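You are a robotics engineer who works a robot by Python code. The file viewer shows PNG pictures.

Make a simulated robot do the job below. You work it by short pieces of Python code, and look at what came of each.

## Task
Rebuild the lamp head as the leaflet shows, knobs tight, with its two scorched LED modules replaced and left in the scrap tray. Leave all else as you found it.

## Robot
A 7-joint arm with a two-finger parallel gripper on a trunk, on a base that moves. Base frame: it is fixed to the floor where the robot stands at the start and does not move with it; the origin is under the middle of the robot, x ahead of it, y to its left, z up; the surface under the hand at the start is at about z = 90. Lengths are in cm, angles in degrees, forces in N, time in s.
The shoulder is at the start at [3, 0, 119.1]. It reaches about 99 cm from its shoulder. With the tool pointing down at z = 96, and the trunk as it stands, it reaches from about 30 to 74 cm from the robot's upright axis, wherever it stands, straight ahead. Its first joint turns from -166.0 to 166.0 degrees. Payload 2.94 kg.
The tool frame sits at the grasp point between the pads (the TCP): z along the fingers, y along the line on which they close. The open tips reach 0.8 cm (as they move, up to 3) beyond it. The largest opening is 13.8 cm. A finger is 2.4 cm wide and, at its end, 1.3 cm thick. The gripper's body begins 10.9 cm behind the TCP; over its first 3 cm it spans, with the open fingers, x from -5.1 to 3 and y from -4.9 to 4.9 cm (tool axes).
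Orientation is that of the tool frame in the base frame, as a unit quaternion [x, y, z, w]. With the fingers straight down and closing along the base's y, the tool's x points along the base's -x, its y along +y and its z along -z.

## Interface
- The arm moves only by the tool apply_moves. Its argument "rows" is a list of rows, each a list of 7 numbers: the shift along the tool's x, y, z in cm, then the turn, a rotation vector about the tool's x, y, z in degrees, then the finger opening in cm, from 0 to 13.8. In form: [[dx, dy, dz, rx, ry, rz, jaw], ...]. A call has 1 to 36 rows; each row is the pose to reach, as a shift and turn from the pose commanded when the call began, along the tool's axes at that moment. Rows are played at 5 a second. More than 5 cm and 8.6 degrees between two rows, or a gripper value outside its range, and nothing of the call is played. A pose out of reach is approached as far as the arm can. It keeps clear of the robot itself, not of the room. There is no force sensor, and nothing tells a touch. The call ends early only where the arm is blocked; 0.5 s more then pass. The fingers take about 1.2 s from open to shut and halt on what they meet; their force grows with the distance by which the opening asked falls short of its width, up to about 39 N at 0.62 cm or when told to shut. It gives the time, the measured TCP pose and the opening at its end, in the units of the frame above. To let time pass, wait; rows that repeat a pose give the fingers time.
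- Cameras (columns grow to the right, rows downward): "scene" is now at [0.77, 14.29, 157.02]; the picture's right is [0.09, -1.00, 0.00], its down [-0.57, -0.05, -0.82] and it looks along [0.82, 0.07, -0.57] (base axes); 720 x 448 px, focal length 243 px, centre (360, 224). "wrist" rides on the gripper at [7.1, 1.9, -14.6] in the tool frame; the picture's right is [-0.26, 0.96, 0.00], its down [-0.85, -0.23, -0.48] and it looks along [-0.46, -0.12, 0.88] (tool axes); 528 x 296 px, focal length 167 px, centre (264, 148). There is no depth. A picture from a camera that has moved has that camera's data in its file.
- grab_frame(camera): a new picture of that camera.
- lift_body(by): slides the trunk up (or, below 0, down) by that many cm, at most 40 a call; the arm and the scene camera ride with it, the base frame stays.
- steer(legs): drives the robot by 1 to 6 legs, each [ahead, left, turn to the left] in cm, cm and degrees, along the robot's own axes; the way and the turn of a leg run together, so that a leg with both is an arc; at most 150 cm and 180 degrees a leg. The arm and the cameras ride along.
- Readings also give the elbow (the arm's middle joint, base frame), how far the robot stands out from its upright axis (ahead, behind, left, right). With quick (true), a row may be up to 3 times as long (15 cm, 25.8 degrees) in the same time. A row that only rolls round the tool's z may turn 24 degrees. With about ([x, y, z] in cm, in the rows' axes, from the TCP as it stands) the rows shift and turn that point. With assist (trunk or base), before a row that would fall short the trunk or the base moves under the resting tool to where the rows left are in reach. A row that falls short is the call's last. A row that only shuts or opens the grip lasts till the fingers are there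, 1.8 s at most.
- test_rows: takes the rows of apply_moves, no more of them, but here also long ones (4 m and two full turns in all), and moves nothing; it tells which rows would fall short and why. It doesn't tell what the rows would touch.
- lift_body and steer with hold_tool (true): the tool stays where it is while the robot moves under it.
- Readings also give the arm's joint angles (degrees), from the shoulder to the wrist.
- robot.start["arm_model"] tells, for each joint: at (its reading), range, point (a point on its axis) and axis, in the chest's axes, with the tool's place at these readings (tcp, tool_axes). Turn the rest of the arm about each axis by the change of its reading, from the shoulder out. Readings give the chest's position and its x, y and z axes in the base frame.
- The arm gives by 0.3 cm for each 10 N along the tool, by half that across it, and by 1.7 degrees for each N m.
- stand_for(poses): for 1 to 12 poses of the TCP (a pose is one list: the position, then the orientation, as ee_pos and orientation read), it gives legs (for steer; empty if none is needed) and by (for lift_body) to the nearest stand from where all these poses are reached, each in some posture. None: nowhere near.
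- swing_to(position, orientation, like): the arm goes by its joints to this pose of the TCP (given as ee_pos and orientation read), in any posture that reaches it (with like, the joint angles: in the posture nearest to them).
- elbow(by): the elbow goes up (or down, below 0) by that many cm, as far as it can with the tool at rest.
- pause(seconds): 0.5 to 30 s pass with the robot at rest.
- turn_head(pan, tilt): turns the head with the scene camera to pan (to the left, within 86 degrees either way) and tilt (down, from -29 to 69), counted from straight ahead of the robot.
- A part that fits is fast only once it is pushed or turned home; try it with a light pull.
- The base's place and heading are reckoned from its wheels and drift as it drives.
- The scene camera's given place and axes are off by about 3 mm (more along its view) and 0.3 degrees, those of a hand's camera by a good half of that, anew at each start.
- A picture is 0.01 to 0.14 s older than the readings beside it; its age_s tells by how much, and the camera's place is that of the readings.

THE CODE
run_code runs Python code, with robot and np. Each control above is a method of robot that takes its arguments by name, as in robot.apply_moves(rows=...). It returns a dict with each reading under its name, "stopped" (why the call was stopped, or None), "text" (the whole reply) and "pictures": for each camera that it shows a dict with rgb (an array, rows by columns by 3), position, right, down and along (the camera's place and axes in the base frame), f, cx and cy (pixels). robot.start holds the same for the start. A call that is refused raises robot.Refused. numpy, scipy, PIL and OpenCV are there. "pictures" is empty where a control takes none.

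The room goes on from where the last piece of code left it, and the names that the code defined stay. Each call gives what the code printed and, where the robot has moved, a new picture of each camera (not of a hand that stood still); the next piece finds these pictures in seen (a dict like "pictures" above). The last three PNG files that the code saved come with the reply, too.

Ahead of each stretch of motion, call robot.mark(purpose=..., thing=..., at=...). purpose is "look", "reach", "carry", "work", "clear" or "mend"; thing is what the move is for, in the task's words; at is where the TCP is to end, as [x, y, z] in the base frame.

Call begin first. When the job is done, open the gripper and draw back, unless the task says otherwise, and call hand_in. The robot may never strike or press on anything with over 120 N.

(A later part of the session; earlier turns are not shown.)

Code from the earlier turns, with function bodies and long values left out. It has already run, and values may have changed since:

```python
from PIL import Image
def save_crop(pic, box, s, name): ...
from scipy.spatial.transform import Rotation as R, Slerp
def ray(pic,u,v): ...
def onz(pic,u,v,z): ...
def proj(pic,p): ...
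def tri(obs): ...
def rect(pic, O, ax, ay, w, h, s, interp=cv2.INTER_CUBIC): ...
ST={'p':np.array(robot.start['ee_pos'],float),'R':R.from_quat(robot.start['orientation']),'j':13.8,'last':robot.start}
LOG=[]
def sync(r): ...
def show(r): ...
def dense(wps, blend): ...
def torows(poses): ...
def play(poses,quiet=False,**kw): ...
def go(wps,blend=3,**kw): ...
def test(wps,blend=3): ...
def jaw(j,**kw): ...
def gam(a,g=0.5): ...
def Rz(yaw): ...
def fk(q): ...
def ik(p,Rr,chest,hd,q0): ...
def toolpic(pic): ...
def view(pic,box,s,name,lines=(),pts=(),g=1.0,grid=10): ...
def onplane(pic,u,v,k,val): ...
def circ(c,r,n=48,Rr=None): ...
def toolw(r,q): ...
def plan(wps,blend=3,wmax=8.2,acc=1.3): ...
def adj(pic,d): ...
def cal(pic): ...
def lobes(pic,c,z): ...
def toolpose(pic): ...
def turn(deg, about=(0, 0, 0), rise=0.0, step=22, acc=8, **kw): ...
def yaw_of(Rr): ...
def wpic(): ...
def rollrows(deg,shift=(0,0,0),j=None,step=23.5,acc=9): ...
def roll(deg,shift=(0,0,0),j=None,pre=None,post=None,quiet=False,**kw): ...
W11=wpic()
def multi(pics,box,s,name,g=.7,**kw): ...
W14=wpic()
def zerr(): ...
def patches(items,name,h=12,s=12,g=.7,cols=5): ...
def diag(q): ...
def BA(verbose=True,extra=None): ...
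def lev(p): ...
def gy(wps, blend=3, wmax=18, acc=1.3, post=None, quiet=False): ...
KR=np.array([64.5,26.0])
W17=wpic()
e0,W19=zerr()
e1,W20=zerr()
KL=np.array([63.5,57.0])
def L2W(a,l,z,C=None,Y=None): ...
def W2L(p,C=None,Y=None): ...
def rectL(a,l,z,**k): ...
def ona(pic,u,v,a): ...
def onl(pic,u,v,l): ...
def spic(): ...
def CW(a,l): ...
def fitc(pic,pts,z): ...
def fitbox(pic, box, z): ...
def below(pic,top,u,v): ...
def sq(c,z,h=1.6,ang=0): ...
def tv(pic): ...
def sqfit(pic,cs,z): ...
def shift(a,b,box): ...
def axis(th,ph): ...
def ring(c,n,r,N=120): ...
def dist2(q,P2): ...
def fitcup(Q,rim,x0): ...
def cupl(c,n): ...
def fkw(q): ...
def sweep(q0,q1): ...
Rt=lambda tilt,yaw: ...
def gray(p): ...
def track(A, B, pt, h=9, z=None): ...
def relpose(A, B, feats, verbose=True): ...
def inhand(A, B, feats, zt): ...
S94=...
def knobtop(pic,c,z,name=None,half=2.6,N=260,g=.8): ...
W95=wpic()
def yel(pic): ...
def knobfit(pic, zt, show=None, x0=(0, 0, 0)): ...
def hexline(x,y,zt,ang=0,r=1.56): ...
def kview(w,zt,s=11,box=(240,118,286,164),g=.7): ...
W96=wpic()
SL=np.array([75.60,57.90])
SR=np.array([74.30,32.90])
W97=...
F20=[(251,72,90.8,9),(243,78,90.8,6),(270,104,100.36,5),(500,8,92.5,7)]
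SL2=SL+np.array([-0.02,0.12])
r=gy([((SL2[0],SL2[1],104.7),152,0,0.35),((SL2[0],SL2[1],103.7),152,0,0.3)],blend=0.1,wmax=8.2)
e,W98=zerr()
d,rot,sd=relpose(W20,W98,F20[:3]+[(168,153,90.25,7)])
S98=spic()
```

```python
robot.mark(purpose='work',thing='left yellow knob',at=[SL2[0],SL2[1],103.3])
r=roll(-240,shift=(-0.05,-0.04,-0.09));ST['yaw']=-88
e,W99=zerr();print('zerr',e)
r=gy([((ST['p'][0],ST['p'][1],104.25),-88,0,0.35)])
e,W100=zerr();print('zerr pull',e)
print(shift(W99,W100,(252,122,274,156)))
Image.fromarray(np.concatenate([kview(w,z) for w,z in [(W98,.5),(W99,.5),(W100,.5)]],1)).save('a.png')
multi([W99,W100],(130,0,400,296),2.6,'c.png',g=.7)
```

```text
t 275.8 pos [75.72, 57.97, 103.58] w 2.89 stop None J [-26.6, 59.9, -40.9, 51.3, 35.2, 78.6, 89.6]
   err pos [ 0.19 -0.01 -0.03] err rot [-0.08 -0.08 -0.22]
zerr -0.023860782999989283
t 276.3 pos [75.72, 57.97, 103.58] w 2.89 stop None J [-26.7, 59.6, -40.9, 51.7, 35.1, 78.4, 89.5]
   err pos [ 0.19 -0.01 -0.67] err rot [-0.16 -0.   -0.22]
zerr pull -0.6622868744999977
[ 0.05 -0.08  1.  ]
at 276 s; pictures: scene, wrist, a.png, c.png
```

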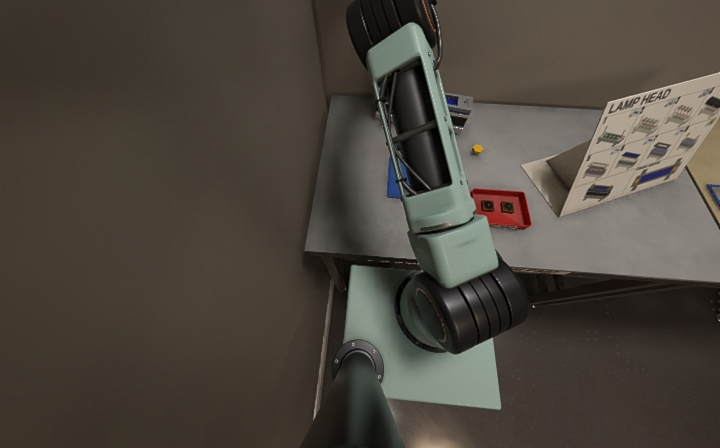

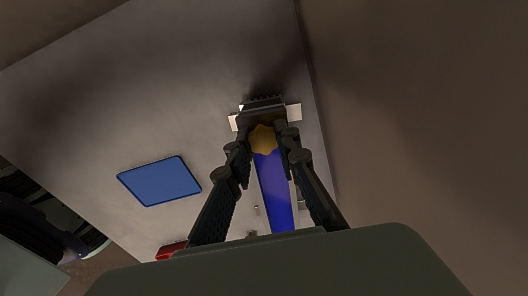

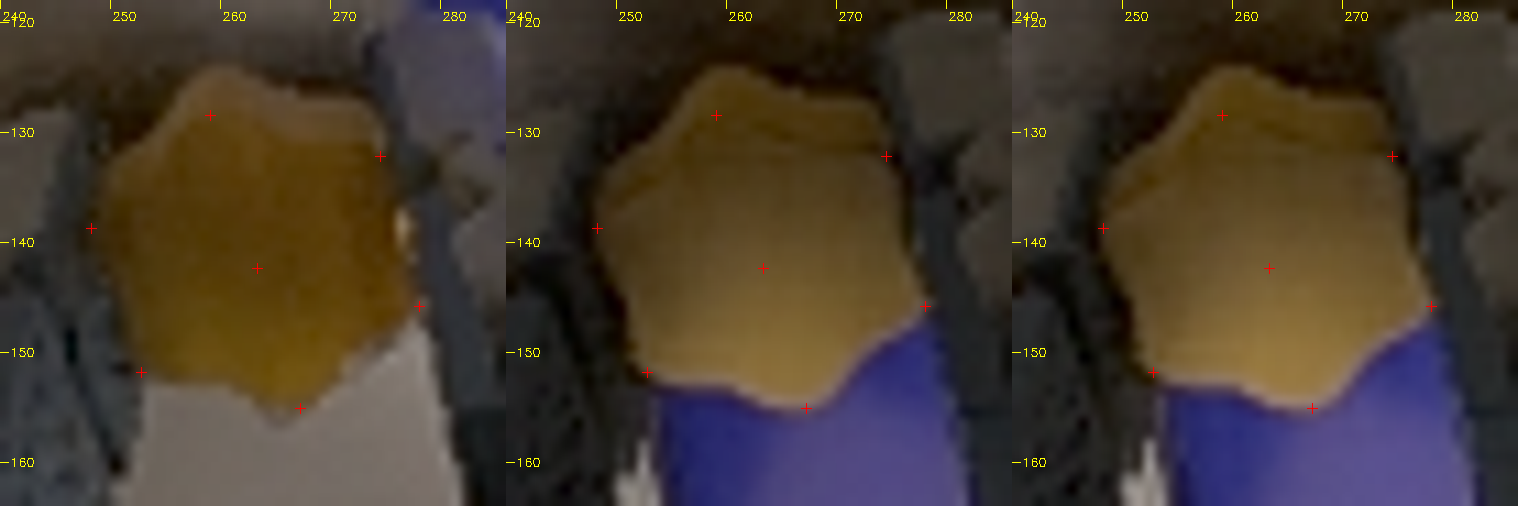

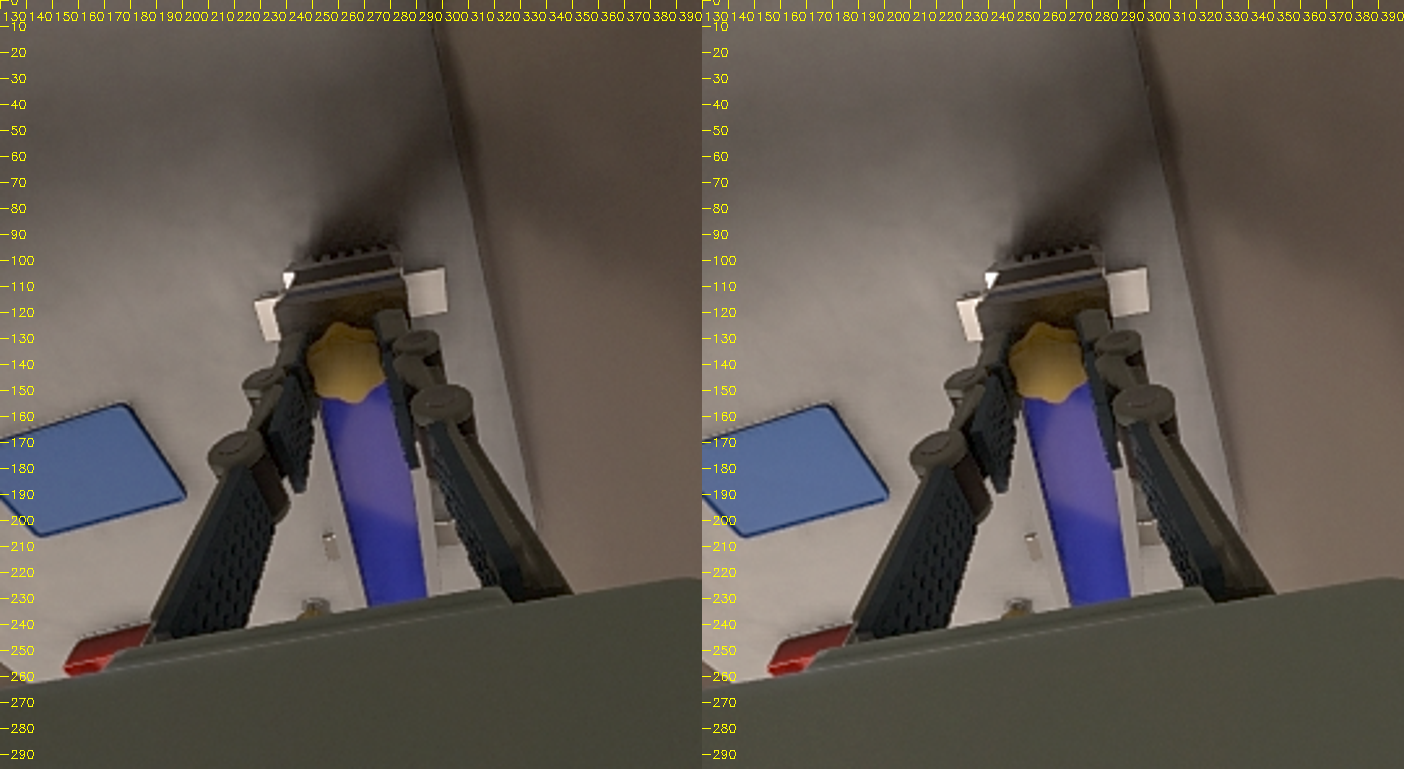

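```python
def yerr(r=None):
    r=r or ST['last'];return np.degrees((R.from_quat(r['orientation'])*ST['R'].inv()).as_rotvec())[2]
turned=240
zc=103.84
for k in range(3):
    r=roll(240,shift=(0,0,zc-ST['p'][2]),pre=4.3,post=0,quiet=True);ST['yaw']=152
    print('regrip',r['ee_pos'],r['width'],round(yerr(),2))
    if r['stopped'] or not 2.75<r['width']<3.0: break
    r=roll(-240,shift=(0,0,-0.09),quiet=True);ST['yaw']=-88;turned+=240;zc-=0.09
    e,w=zerr();print(turned,r['ee_pos'],r['width'],'yaw err',round(yerr(),2),'zerr',round(e,2))
    if r['stopped'] or abs(yerr())>0.8 or r['width']>2.97: break
W101=wpic()
Image.fromarray(np.concatenate([kview(w,z) for w,z in [(W99,.5),(W101,.5)]],1)).save('a.png')
multi([W19,W99,W101],(210,80,320,170),4.6,'c.png',g=.6)
```

```text
regrip [75.62, 57.92, 103.76] 2.89 0.12
480 [75.74, 57.81, 103.66] 2.89 yaw err -0.54 zerr -0.09
regrip [75.48, 57.91, 103.46] 2.89 -0.02
720 [75.76, 57.79, 103.52] 2.89 yaw err -0.06 zerr -0.18
regrip [75.67, 57.91, 103.43] 2.89 0.23
960 [75.73, 57.78, 103.38] 2.89 yaw err -0.38 zerr -0.19
at 297 s; pictures: scene, wrist, a.png, c.png
```

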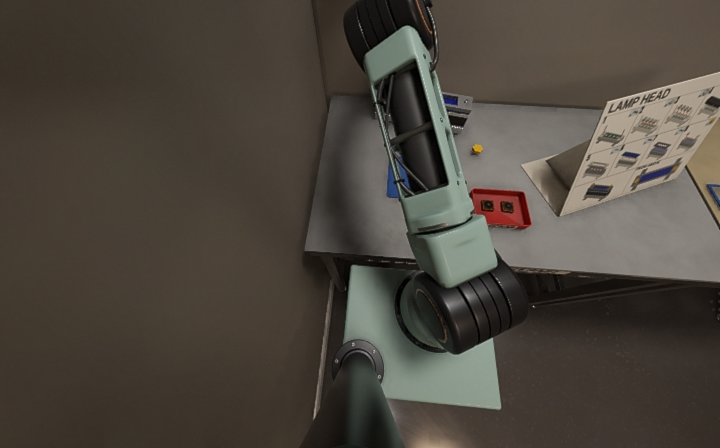

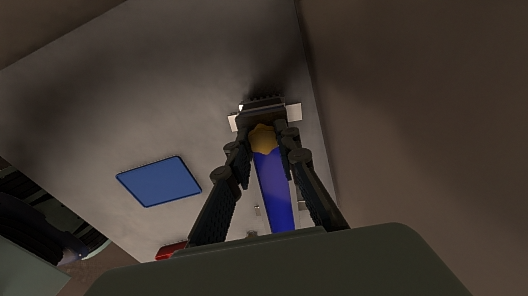

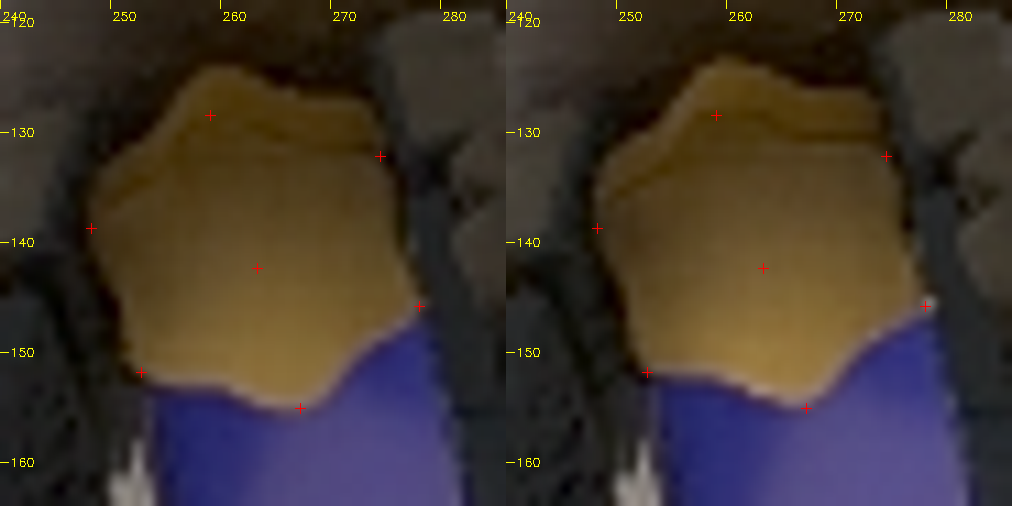

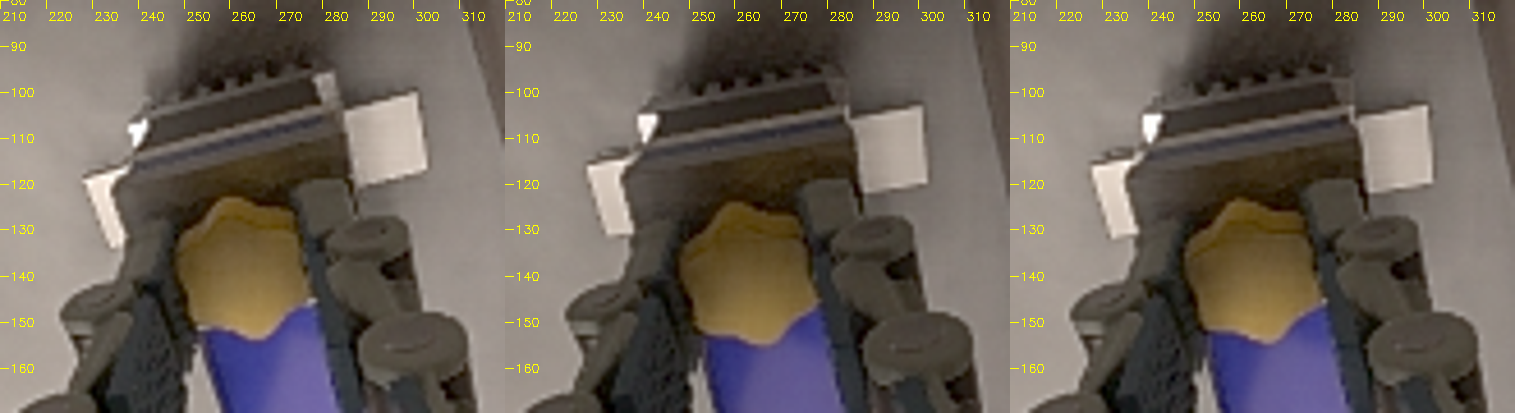

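```python
zc=103.6
r=roll(240,shift=(0,0,zc-ST['p'][2]),pre=4.3,post=0,quiet=True);ST['yaw']=152
print('regrip',r['ee_pos'],r['width'],round(yerr(),2))
Sa=spic()
def feel(steps):
    global turned
    for s_ in steps:
        r=roll(-s_,shift=(0,0,-0.09*s_/240),quiet=True);ST['yaw']-=s_;turned+=s_
        w=wpic();ye=(yerr()+np.degrees((toolpose(w)[1]*ST['R'].inv()).as_rotvec())[2])/2
        print(turned,'yaw',ST['yaw'],r['ee_pos'],r['width'],'yaw err',round(ye,2),'J7',r['joint angles'][6])
        if r['stopped'] or ye>0.55 or r['width']>2.94: return True
    return False
if 2.75<r['width']<3.0: print(feel([120,40,40,40]))
W102=wpic()
Image.fromarray(np.concatenate([kview(w,z) for w,z in [(W101,.5),(W102,.5)]],1)).save('a.png')
```

```text
regrip [75.75, 57.88, 103.44] 2.89 -0.02
1080 yaw 32 [75.8, 57.87, 103.4] 2.89 yaw err -0.27 J7 -24.5
1120 yaw -8 [75.8, 57.85, 103.39] 2.89 yaw err -0.19 J7 13.4
1160 yaw -48 [75.83, 57.94, 103.39] 2.89 yaw err 0.09 J7 51.0
1200 yaw -88 [75.81, 57.94, 103.38] 2.89 yaw err -0.19 J7 88.7
False
at 306 s; pictures: scene, wrist, a.png
```

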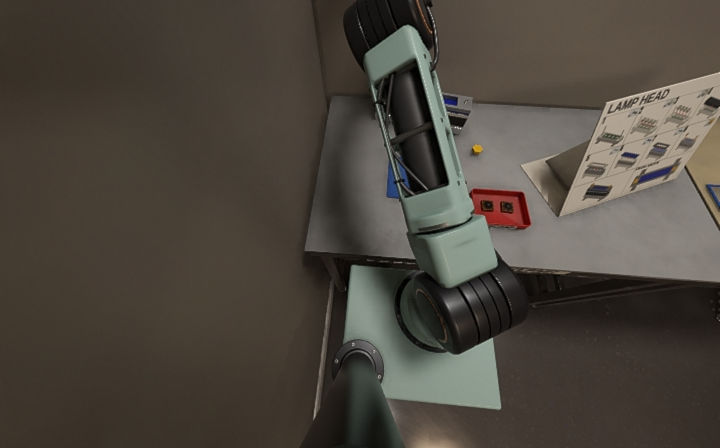

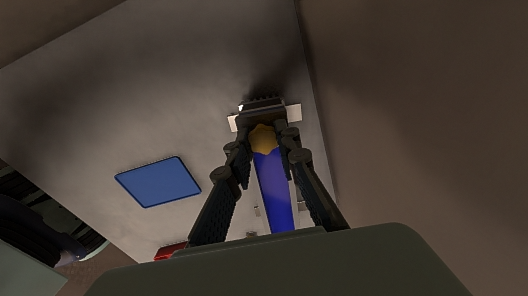

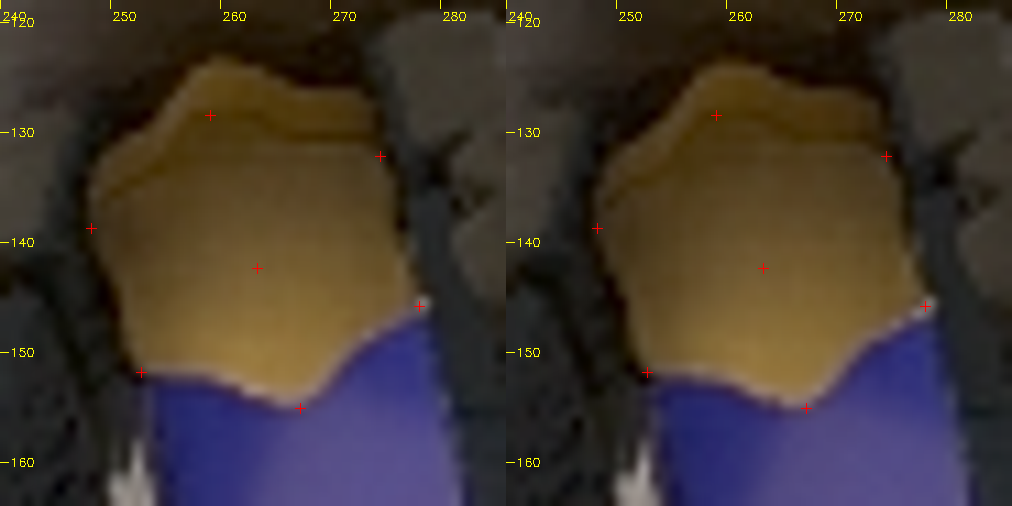

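```python
zc=103.52
r=roll(240,shift=(0,0,zc-ST['p'][2]),pre=4.3,post=0,quiet=True);ST['yaw']=152
print('regrip',r['ee_pos'],r['width'],round(yerr(),2))
if 2.75<r['width']<3.0: print(feel([40,40,40,40,40,40]))
W103=wpic()
Image.fromarray(np.concatenate([kview(w,z) for w,z in [(W102,.5),(W103,.5)]],1)).save('a.png')
```

```text
regrip [75.73, 57.84, 103.37] 2.89 0.23
1240 yaw 112 [75.76, 57.86, 103.35] 2.89 yaw err 0.04 J7 -99.0
1280 yaw 72 [75.64, 58.12, 103.38] 2.89 yaw err 0.04 J7 -61.4
1320 yaw 32 [75.68, 58.09, 103.36] 2.89 yaw err -0.19 J7 -24.5
1360 yaw -8 [75.87, 57.92, 103.28] 2.89 yaw err -0.17 J7 13.2
1400 yaw -48 [75.85, 57.89, 103.27] 2.89 yaw err -0.19 J7 51.2
1440 yaw -88 [75.77, 57.97, 103.2] 2.89 yaw err 0.12 J7 88.4
False
at 317 s; pictures: scene, wrist, a.png
```

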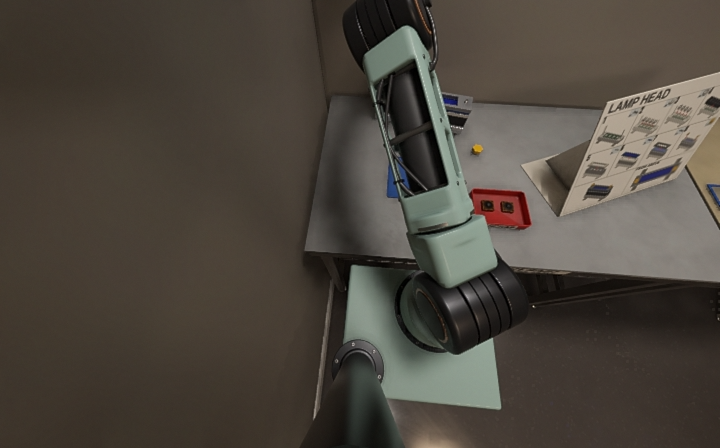

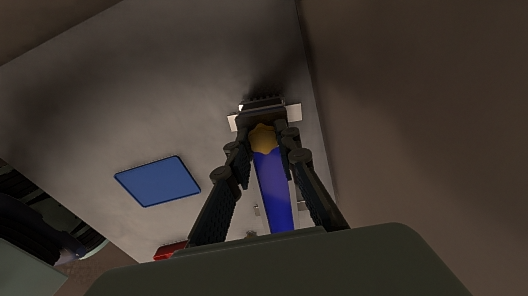

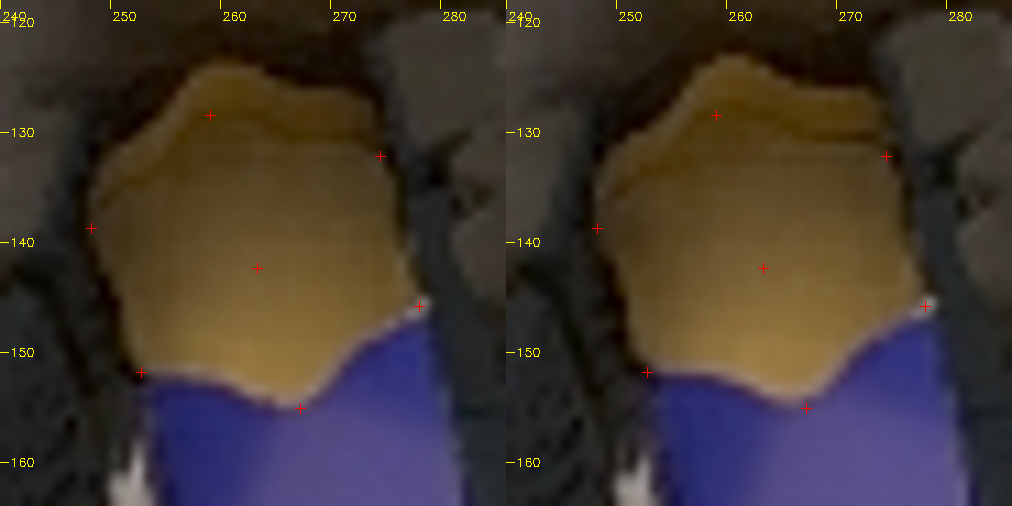

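```python
zc=103.47
r=roll(180,shift=(0,0,zc-ST['p'][2]),pre=4.3,post=0,quiet=True);ST['yaw']=92
print('regrip',r['ee_pos'],r['width'],round(yerr(),2))
W104=wpic()
if 2.75<r['width']<3.0: print(feel([15,20,25,30,30,30,30]))
W105=wpic()
Image.fromarray(np.concatenate([kview(w,z) for w,z in [(W103,.5),(W104,.5),(W105,.5)]],1)).save('a.png')
```

```text
regrip [75.77, 57.91, 103.33] 2.91 0.27
1455 yaw 77 [75.78, 57.91, 103.33] 2.91 yaw err 0.37 J7 -66.5
1475 yaw 57 [75.78, 57.89, 103.33] 2.88 yaw err 0.94 J7 -48.2
True
at 322 s; pictures: scene, wrist, a.png
```

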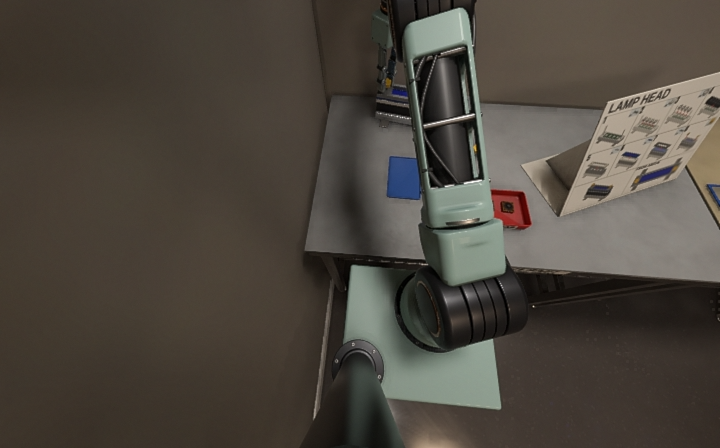

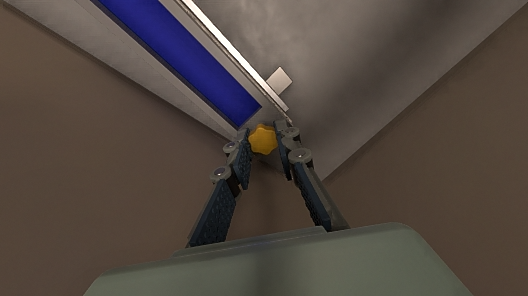

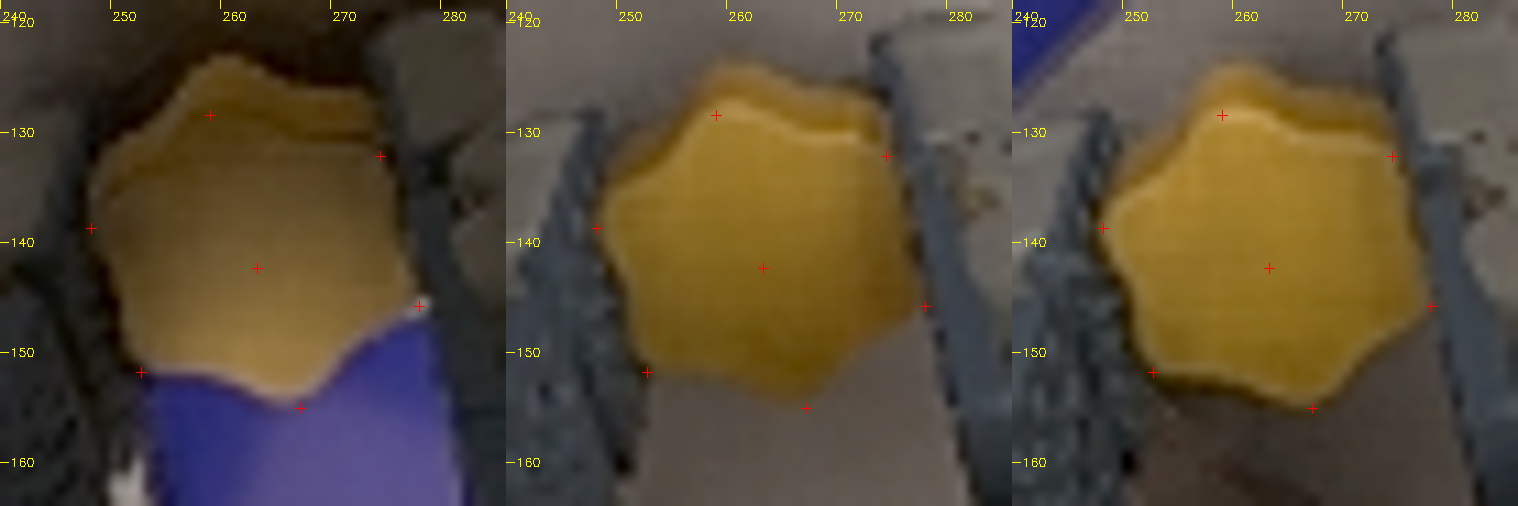

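```python
def snug(s_):
    global turned
    r=roll(-s_,quiet=True);ST['yaw']-=s_;turned+=s_
    w=wpic();ye=(yerr()+np.degrees((toolpose(w)[1]*ST['R'].inv()).as_rotvec())[2])/2
    print(turned,'yaw',ST['yaw'],r['ee_pos'],r['width'],'yaw err',round(ye,2),'J7',r['joint angles'][6],r['stopped'])
    return ye,w,r
ye,W106,r=snug(8)
Image.fromarray(np.concatenate([kview(w,z) for w,z in [(W104,.5),(W105,.5),(W106,.5)]],1)).save('a.png')
S106=spic()
multi([S94,S106],(365,70,420,135),12,'b.png',g=.7)
```

```text
1483 yaw 49 [75.77, 57.88, 103.33] 2.88 yaw err 1.27 J7 -41.0 None
at 323 s; pictures: scene, wrist, a.png, b.png
```

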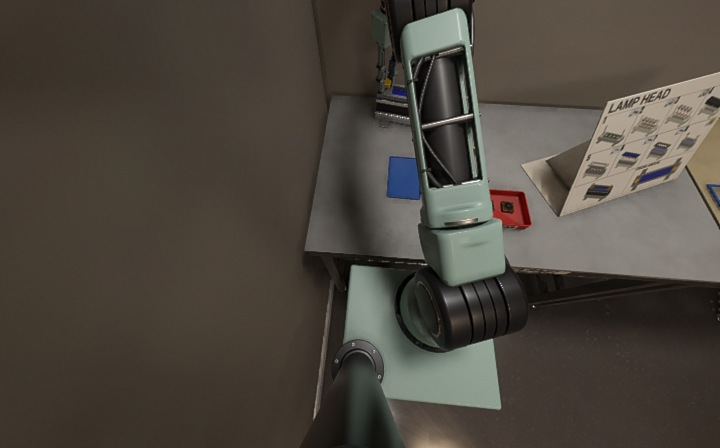

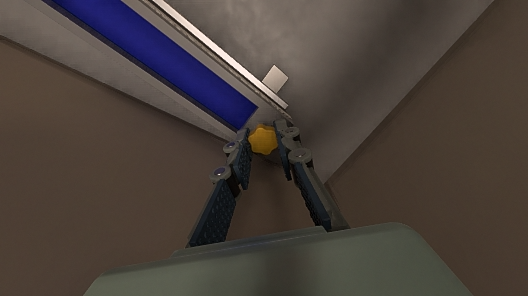

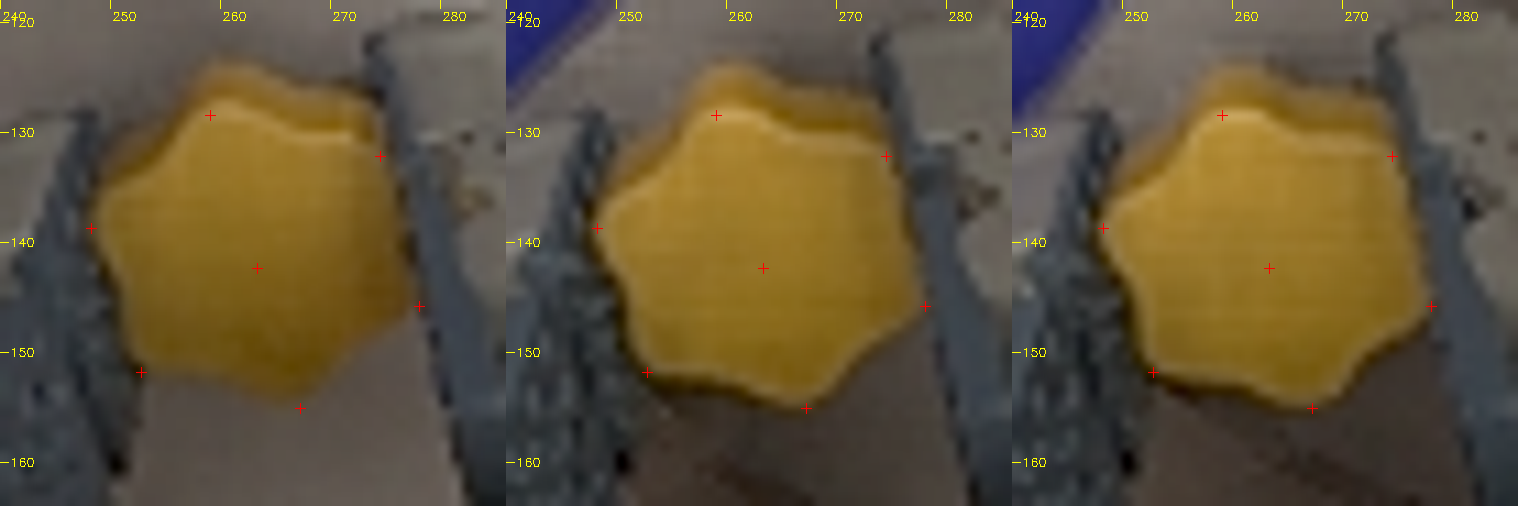

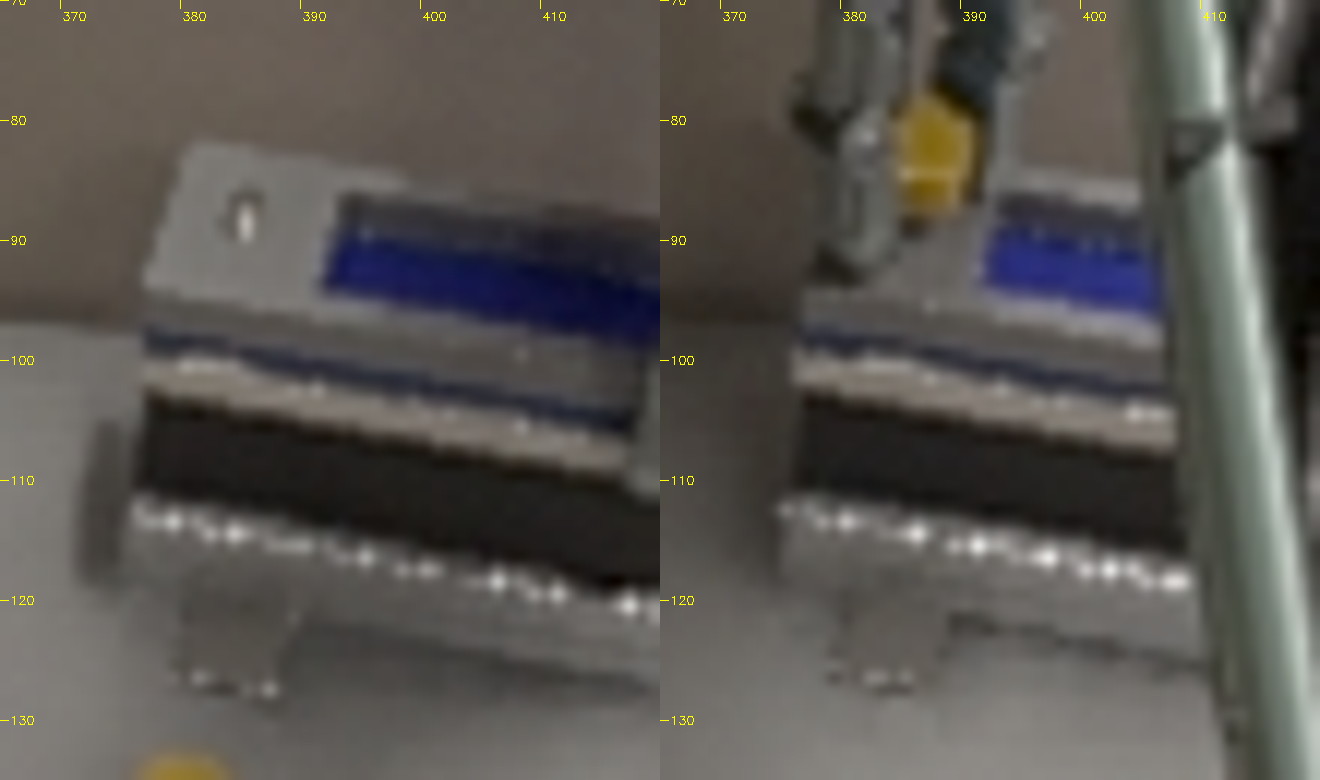

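```python
ye,W107,r=snug(12)
Image.fromarray(np.concatenate([kview(w,z) for w,z in [(W104,.5),(W106,.5),(W107,.5)]],1)).save('a.png')
for w in (W104,W105,W106,W107): print(knobfit(w,0.6))
```

```text
1495 yaw 37 [75.75, 57.86, 103.33] 2.88 yaw err 1.65 J7 -30.1 None
[-0.03 -0.02  0.75  1.4   0.12  5.85]
[-0.12 -0.07 -0.39  1.47  0.1  14.69]
[-0.14 -0.07  0.97  1.47  0.09 12.76]
[-0.16 -0.08  1.36  1.48  0.09 17.31]
at 323 s; pictures: scene, wrist, a.png
```

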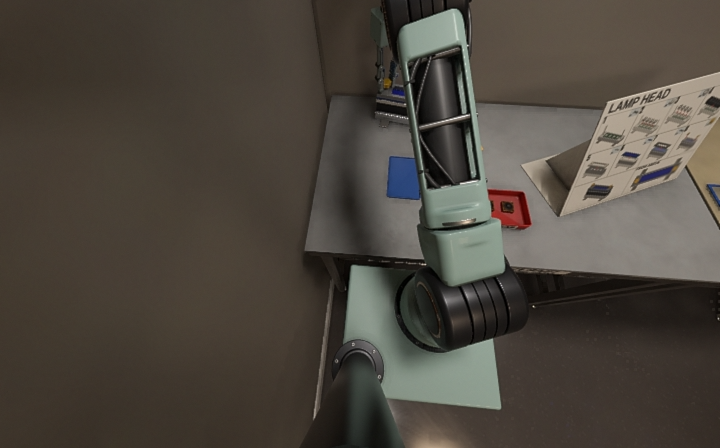

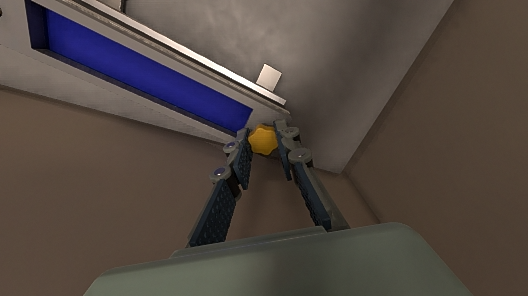

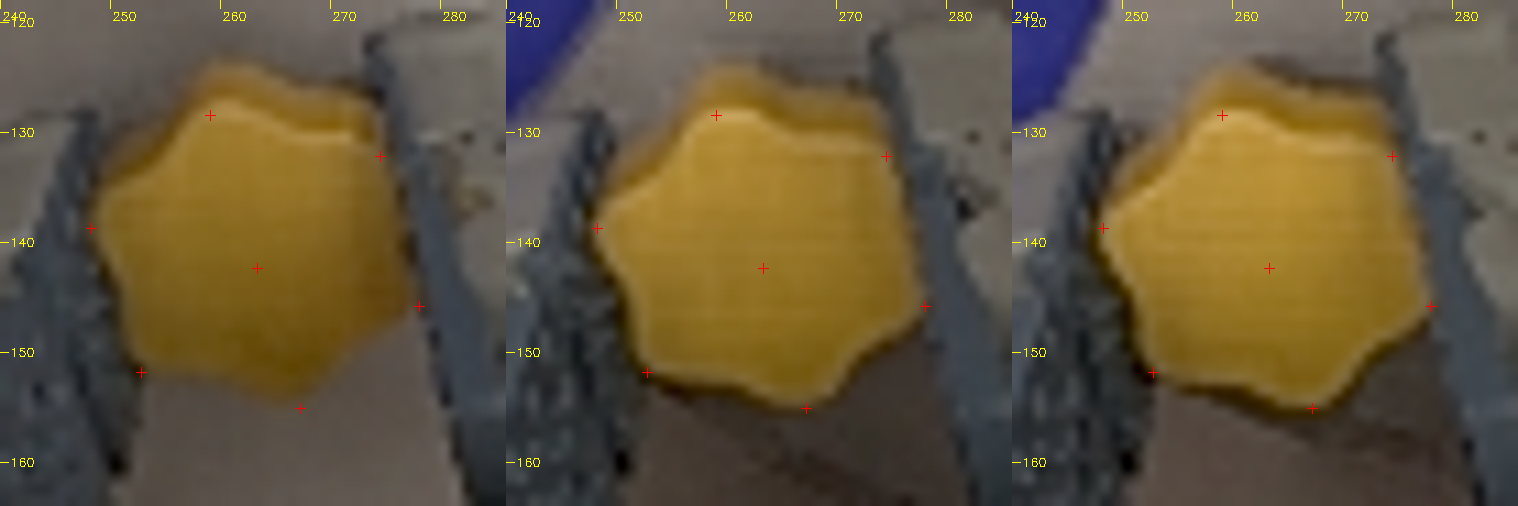

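```python
ye,W108,r=snug(14)
Image.fromarray(np.concatenate([kview(w,z) for w,z in [(W104,.5),(W107,.5),(W108,.5)]],1)).save('a.png')
for w in (W107,W108): print(knobfit(w,0.6))
```

```text
1509 yaw 23 [75.78, 57.89, 103.33] 2.93 yaw err 1.83 J7 -17.0 None
[-0.16 -0.08  1.36  1.48  0.09 17.31]
[-0.11 -0.07 -1.07  1.49  0.09 24.27]
at 324 s; pictures: scene, wrist, a.png
```

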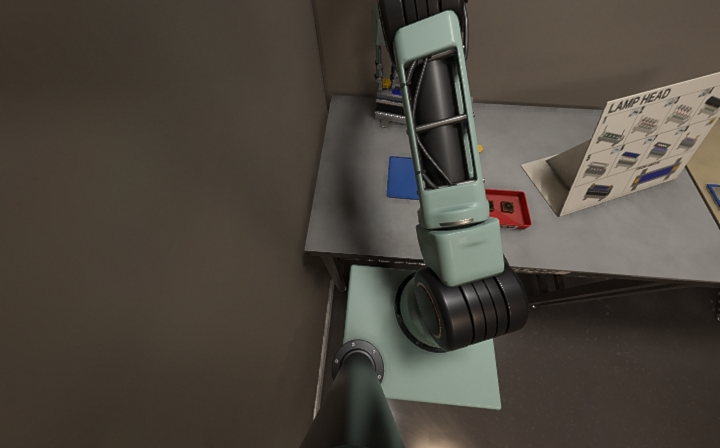

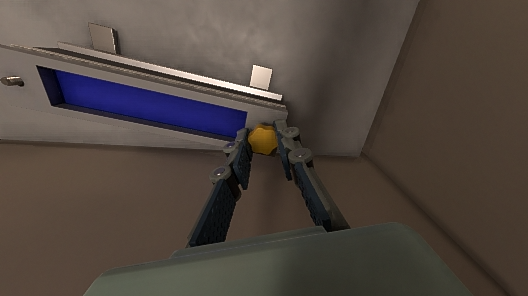

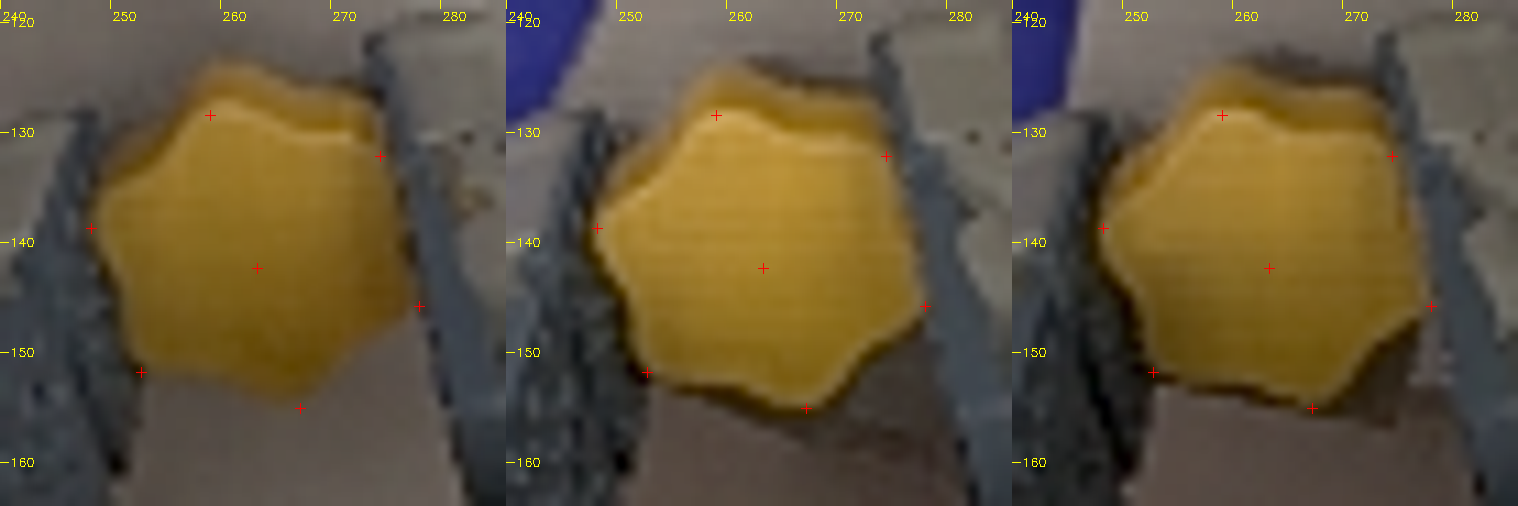

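```python
robot.mark(purpose='clear',thing='left yellow knob',at=[ST['p'][0],ST['p'][1],107])
r=jaw(5.0)
W109=wpic()
robot.mark(purpose='reach',thing='right yellow knob',at=[KR[0],KR[1],93.28])
p0=ST['p'].copy()
r=gy([((p0[0],p0[1],108.0),23,5.0,2.5),((67.5,36,106.5),25,5.0,4.5),((KR[0],KR[1],102.5),25.7,5.0,3.8),((KR[0],KR[1],96.0),25.7,5.0,2.6),((KR[0],KR[1],93.28),25.7,5.0,1.3)],blend=2.0,wmax=8.2)
W110=wpic();S110=spic()
Image.fromarray(np.concatenate([kview(w,z) for w,z in [(W109,.65),(W17,.45),(W110,.55)]],1)).save('a.png')
print(knobfit(W109,.65),knobfit(W95,.51),knobfit(W110,.55))
view(cal(S110),(360,60,440,135),10,'b.png',g=.7)
```

```text
t 324.8 pos [75.56, 57.82, 103.35] w 4.99 stop None J [-20.0, 56.5, -22.9, 51.4, 19.4, 75.2, -15.3]
   err pos [ 0.03 -0.16 -0.11] err rot [-0.11 -0.02 -0.04]
t 328.7 pos [64.67, 25.97, 92.98] w 4.99 stop None J [3.4, 46.0, -24.5, 92.4, 24.0, 47.1, -57.3]
   err pos [ 0.17 -0.03 -0.3 ] err rot [ 0.09  0.14 -0.29]
[-0.2  -0.09 -7.34  1.51  0.09 26.2 ] [-0.09  0.03 -1.84  1.44  0.11 11.58] [-0.2  -0.01 -1.14  1.42  0.12 11.38]
at 329 s; pictures: scene, wrist, a.png, b.png
```

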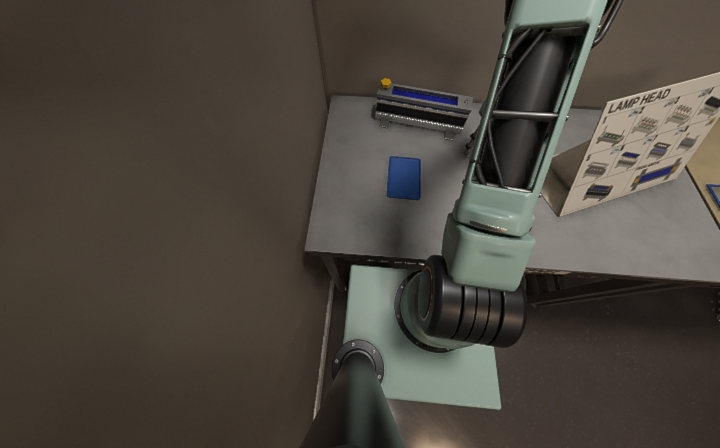

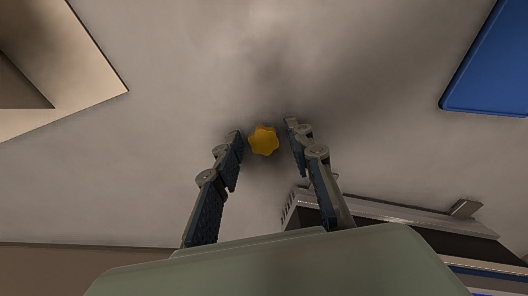

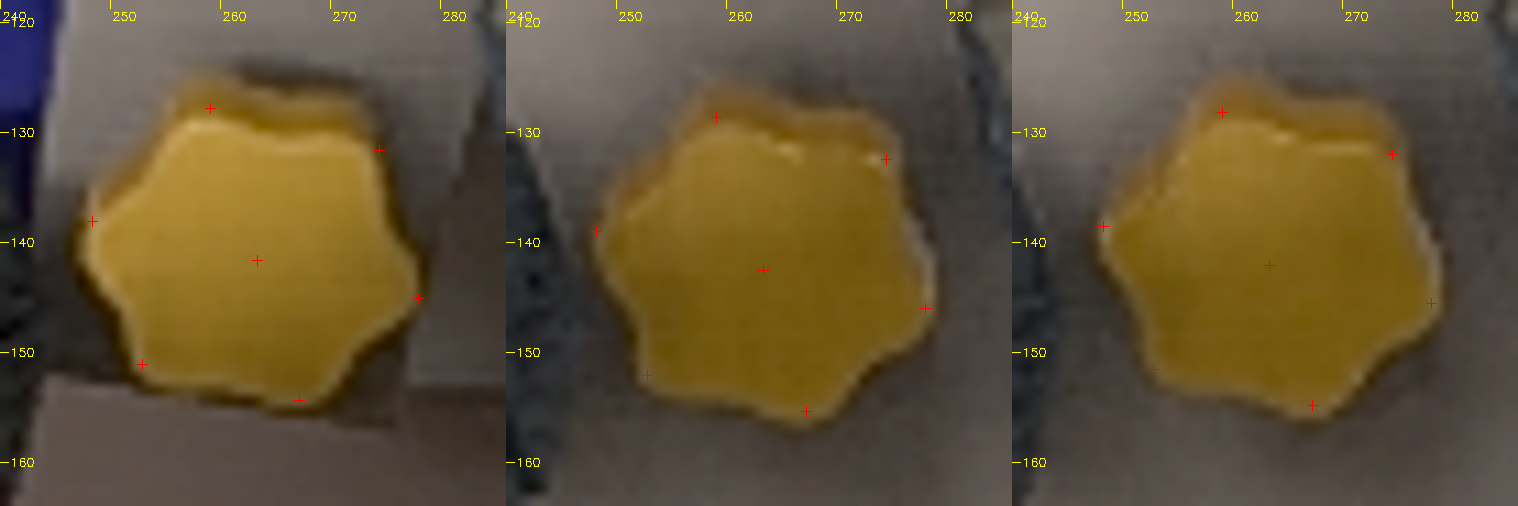

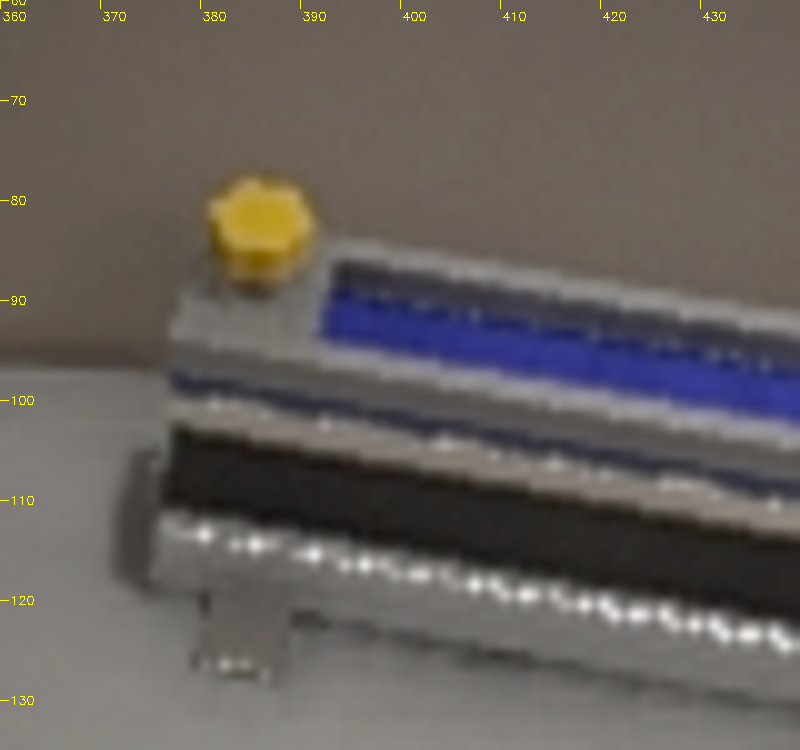

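```python
for i in (4,6,8,9,11,12): print(LOG[i]['joint angles'],LOG[i]["joints allow a turn about the tool's z of"])
r=jaw(0)
W111=wpic()
if 2.7<r['width']<3.0:
    robot.mark(purpose='carry',thing='right yellow knob',at=[SR[0],SR[1],103.7])
    r=gy([((KR[0],KR[1],98),32,0,2.5),((65.5,27.0,106.6),75,0,3.2),((SR[0],SR[1],107),145.7,0,2.8),((SR[0],SR[1],105.2),145.7,0,0.9)],blend=1.5,wmax=8.2)
    W112=wpic();S112=spic()
    Image.fromarray(np.concatenate([kview(w,z) for w,z in [(W11,.6),(W14,.45),(W112,.45)]],1)).save('a.png')
    multi([W11,W14,W112],(0,0,528,296),1.2,'c.png',g=.7,grid=50)
```

```text
[-14.5, 59.2, -56.3, 65.3, 47.4, 77.4, 123.8] [50.0, -330.0]
[13.1, 47.4, 1.3, 65.5, -0.8, 67.0, -151.8] [350.0, -30.0]
[-14.8, 59.0, -56.3, 65.8, 47.1, 77.1, 124.0] [50.0, -330.0]
[12.4, 47.2, 0.5, 65.6, -0.3, 67.1, -152.1] [350.0, -30.0]
[-14.8, 59.2, -56.9, 65.4, 47.5, 77.8, 123.9] [50.0, -330.0]
[12.2, 47.0, 0.0, 65.8, 0.1, 67.1, -152.4] [350.0, -30.0]
t 329.4 pos [64.66, 25.99, 92.94] w 2.88 stop None J [3.5, 45.9, -24.4, 92.4, 23.8, 47.0, -57.6]
   err pos [ 0.16 -0.01 -0.34] err rot [0.09 0.14 0.18]
t 333.9 pos [74.41, 32.98, 104.9] w 2.88 stop None J [12.5, 46.3, 0.6, 64.6, -0.3, 68.8, -151.5]
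   err pos [ 0.11  0.08 -0.3 ] err rot [ 0.04 -0.25 -0.14]
at 334 s; pictures: scene, wrist, a.png, c.png
```

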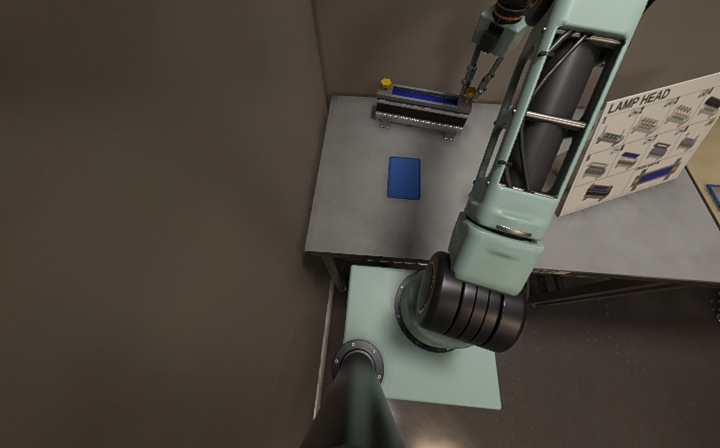

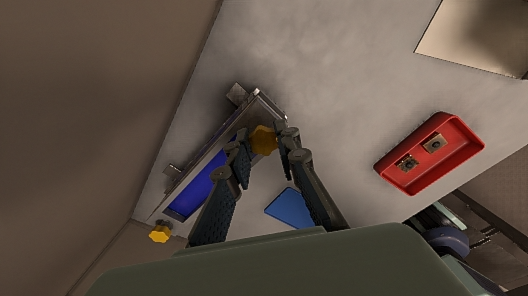

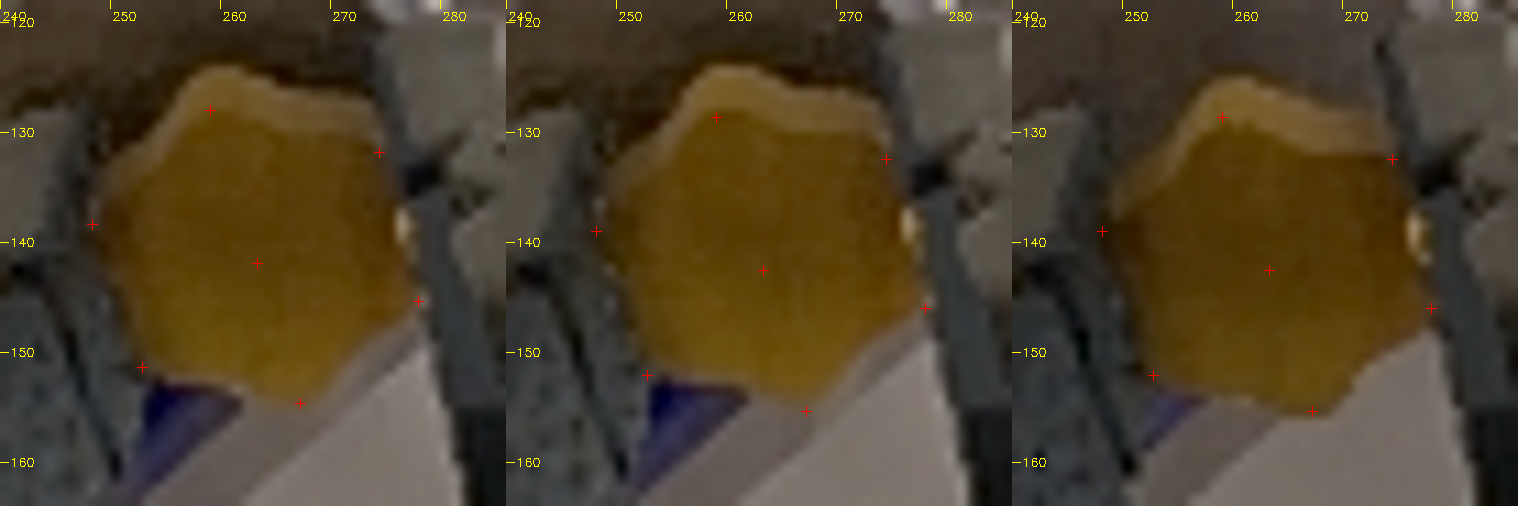

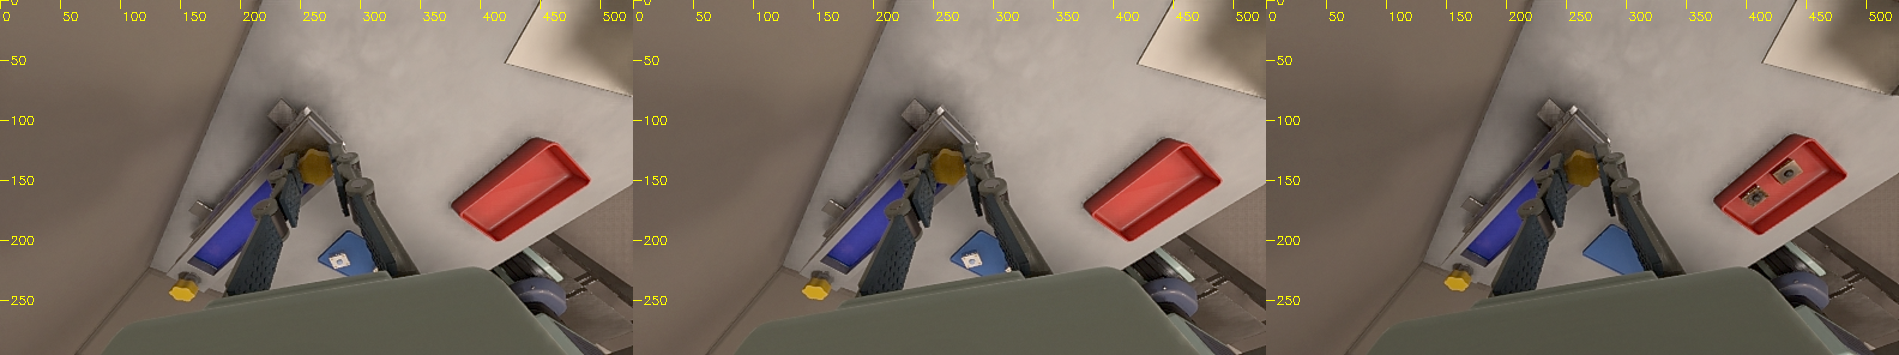

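```python
F14=[(234,88,90.8,7),(256,92,93.5,5),(423,52,90.3,7),(153,243,102.68,12),(167,172,90.8,7),(172,224,100.36,7),(379,171,93,7)]
d,rot,sd=relpose(W14,W112,F14);print(np.round(d,2),np.round(rot,2),np.round(sd,2))
print(shift(W14,W112,(252,122,274,156)))
```

```text
cc [0.86, 0.96, 0.98, 0.99, 0.94, 0.96, 0.98] res px [ 0.   0.4  0.1  0.1  0.  -0.2 -0.1  0.1 -0.8 -0.4  0.6 -0.1 -0.1 -0. ]
[ 0.01 -0.06  1.36] [-0.01 -0.46 -0.73] [0.04 0.04 0.03 0.09 0.15 0.07]
[0.05 0.85 0.76]
at 334 s; pictures: none, as the robot has not moved
```

```python
r=gy([((SR[0]+.02,SR[1]+.02,103.62),145.7,0,0.33)])
e,W113=zerr();print('zerr',e)
d,rot,sd=relpose(W14,W113,F14);print(np.round(d,2),np.round(rot,2))
if e<0.2:
    robot.mark(purpose='work',thing='right yellow knob',at=[SR[0],SR[1],103.3])
    r=roll(-300,shift=(0,0,-0.11));ST['yaw']=-154.3;turned=300
    e,W114=zerr();print('zerr',e)
    r=gy([((ST['p'][0],ST['p'][1],104.05),-154.3,0,0.35)])
    e,W115=zerr();print('zerr pull',e)
    print(shift(W114,W115,(252,122,274,156)))
    Image.fromarray(np.concatenate([kview(w,z) for w,z in [(W113,.45),(W114,.45),(W115,.45)]],1)).save('a.png')
```

```text
t 335.1 pos [74.39, 32.93, 103.64] w 2.88 stop None J [12.6, 47.1, 0.7, 65.6, -0.4, 67.1, -151.4]
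   err pos [0.07 0.01 0.02] err rot [ 0.04 -0.25 -0.14]
zerr 0.07496671514999775
cc [0.91, 0.94, 0.96, 0.99, 0.91, 0.98, 0.99] res px [-0.1  0.2  0.1  0.2 -0.  -0.1 -0.1  0.1 -0.8 -0.5  0.6 -0.2  0.   0. ]
[ 0.02 -0.06  0.  ] [ 0.04 -0.32 -0.73]
t 338.5 pos [74.42, 33.13, 103.54] w 2.88 stop None J [-15.0, 59.6, -57.5, 65.3, 48.3, 77.9, 123.6]
   err pos [0.1  0.21 0.03] err rot [ 0.25 -0.06  0.07]
zerr 0.06073729834999142
t 339.0 pos [74.42, 33.13, 103.54] w 2.88 stop None J [-15.0, 59.5, -57.5, 65.4, 48.3, 78.0, 123.6]
   err pos [ 0.1   0.21 -0.51] err rot [0.34 0.08 0.07]
zerr pull -0.5222727349999872
[ 0.26 -0.11  0.99]
at 339 s; pictures: scene, wrist, a.png
```

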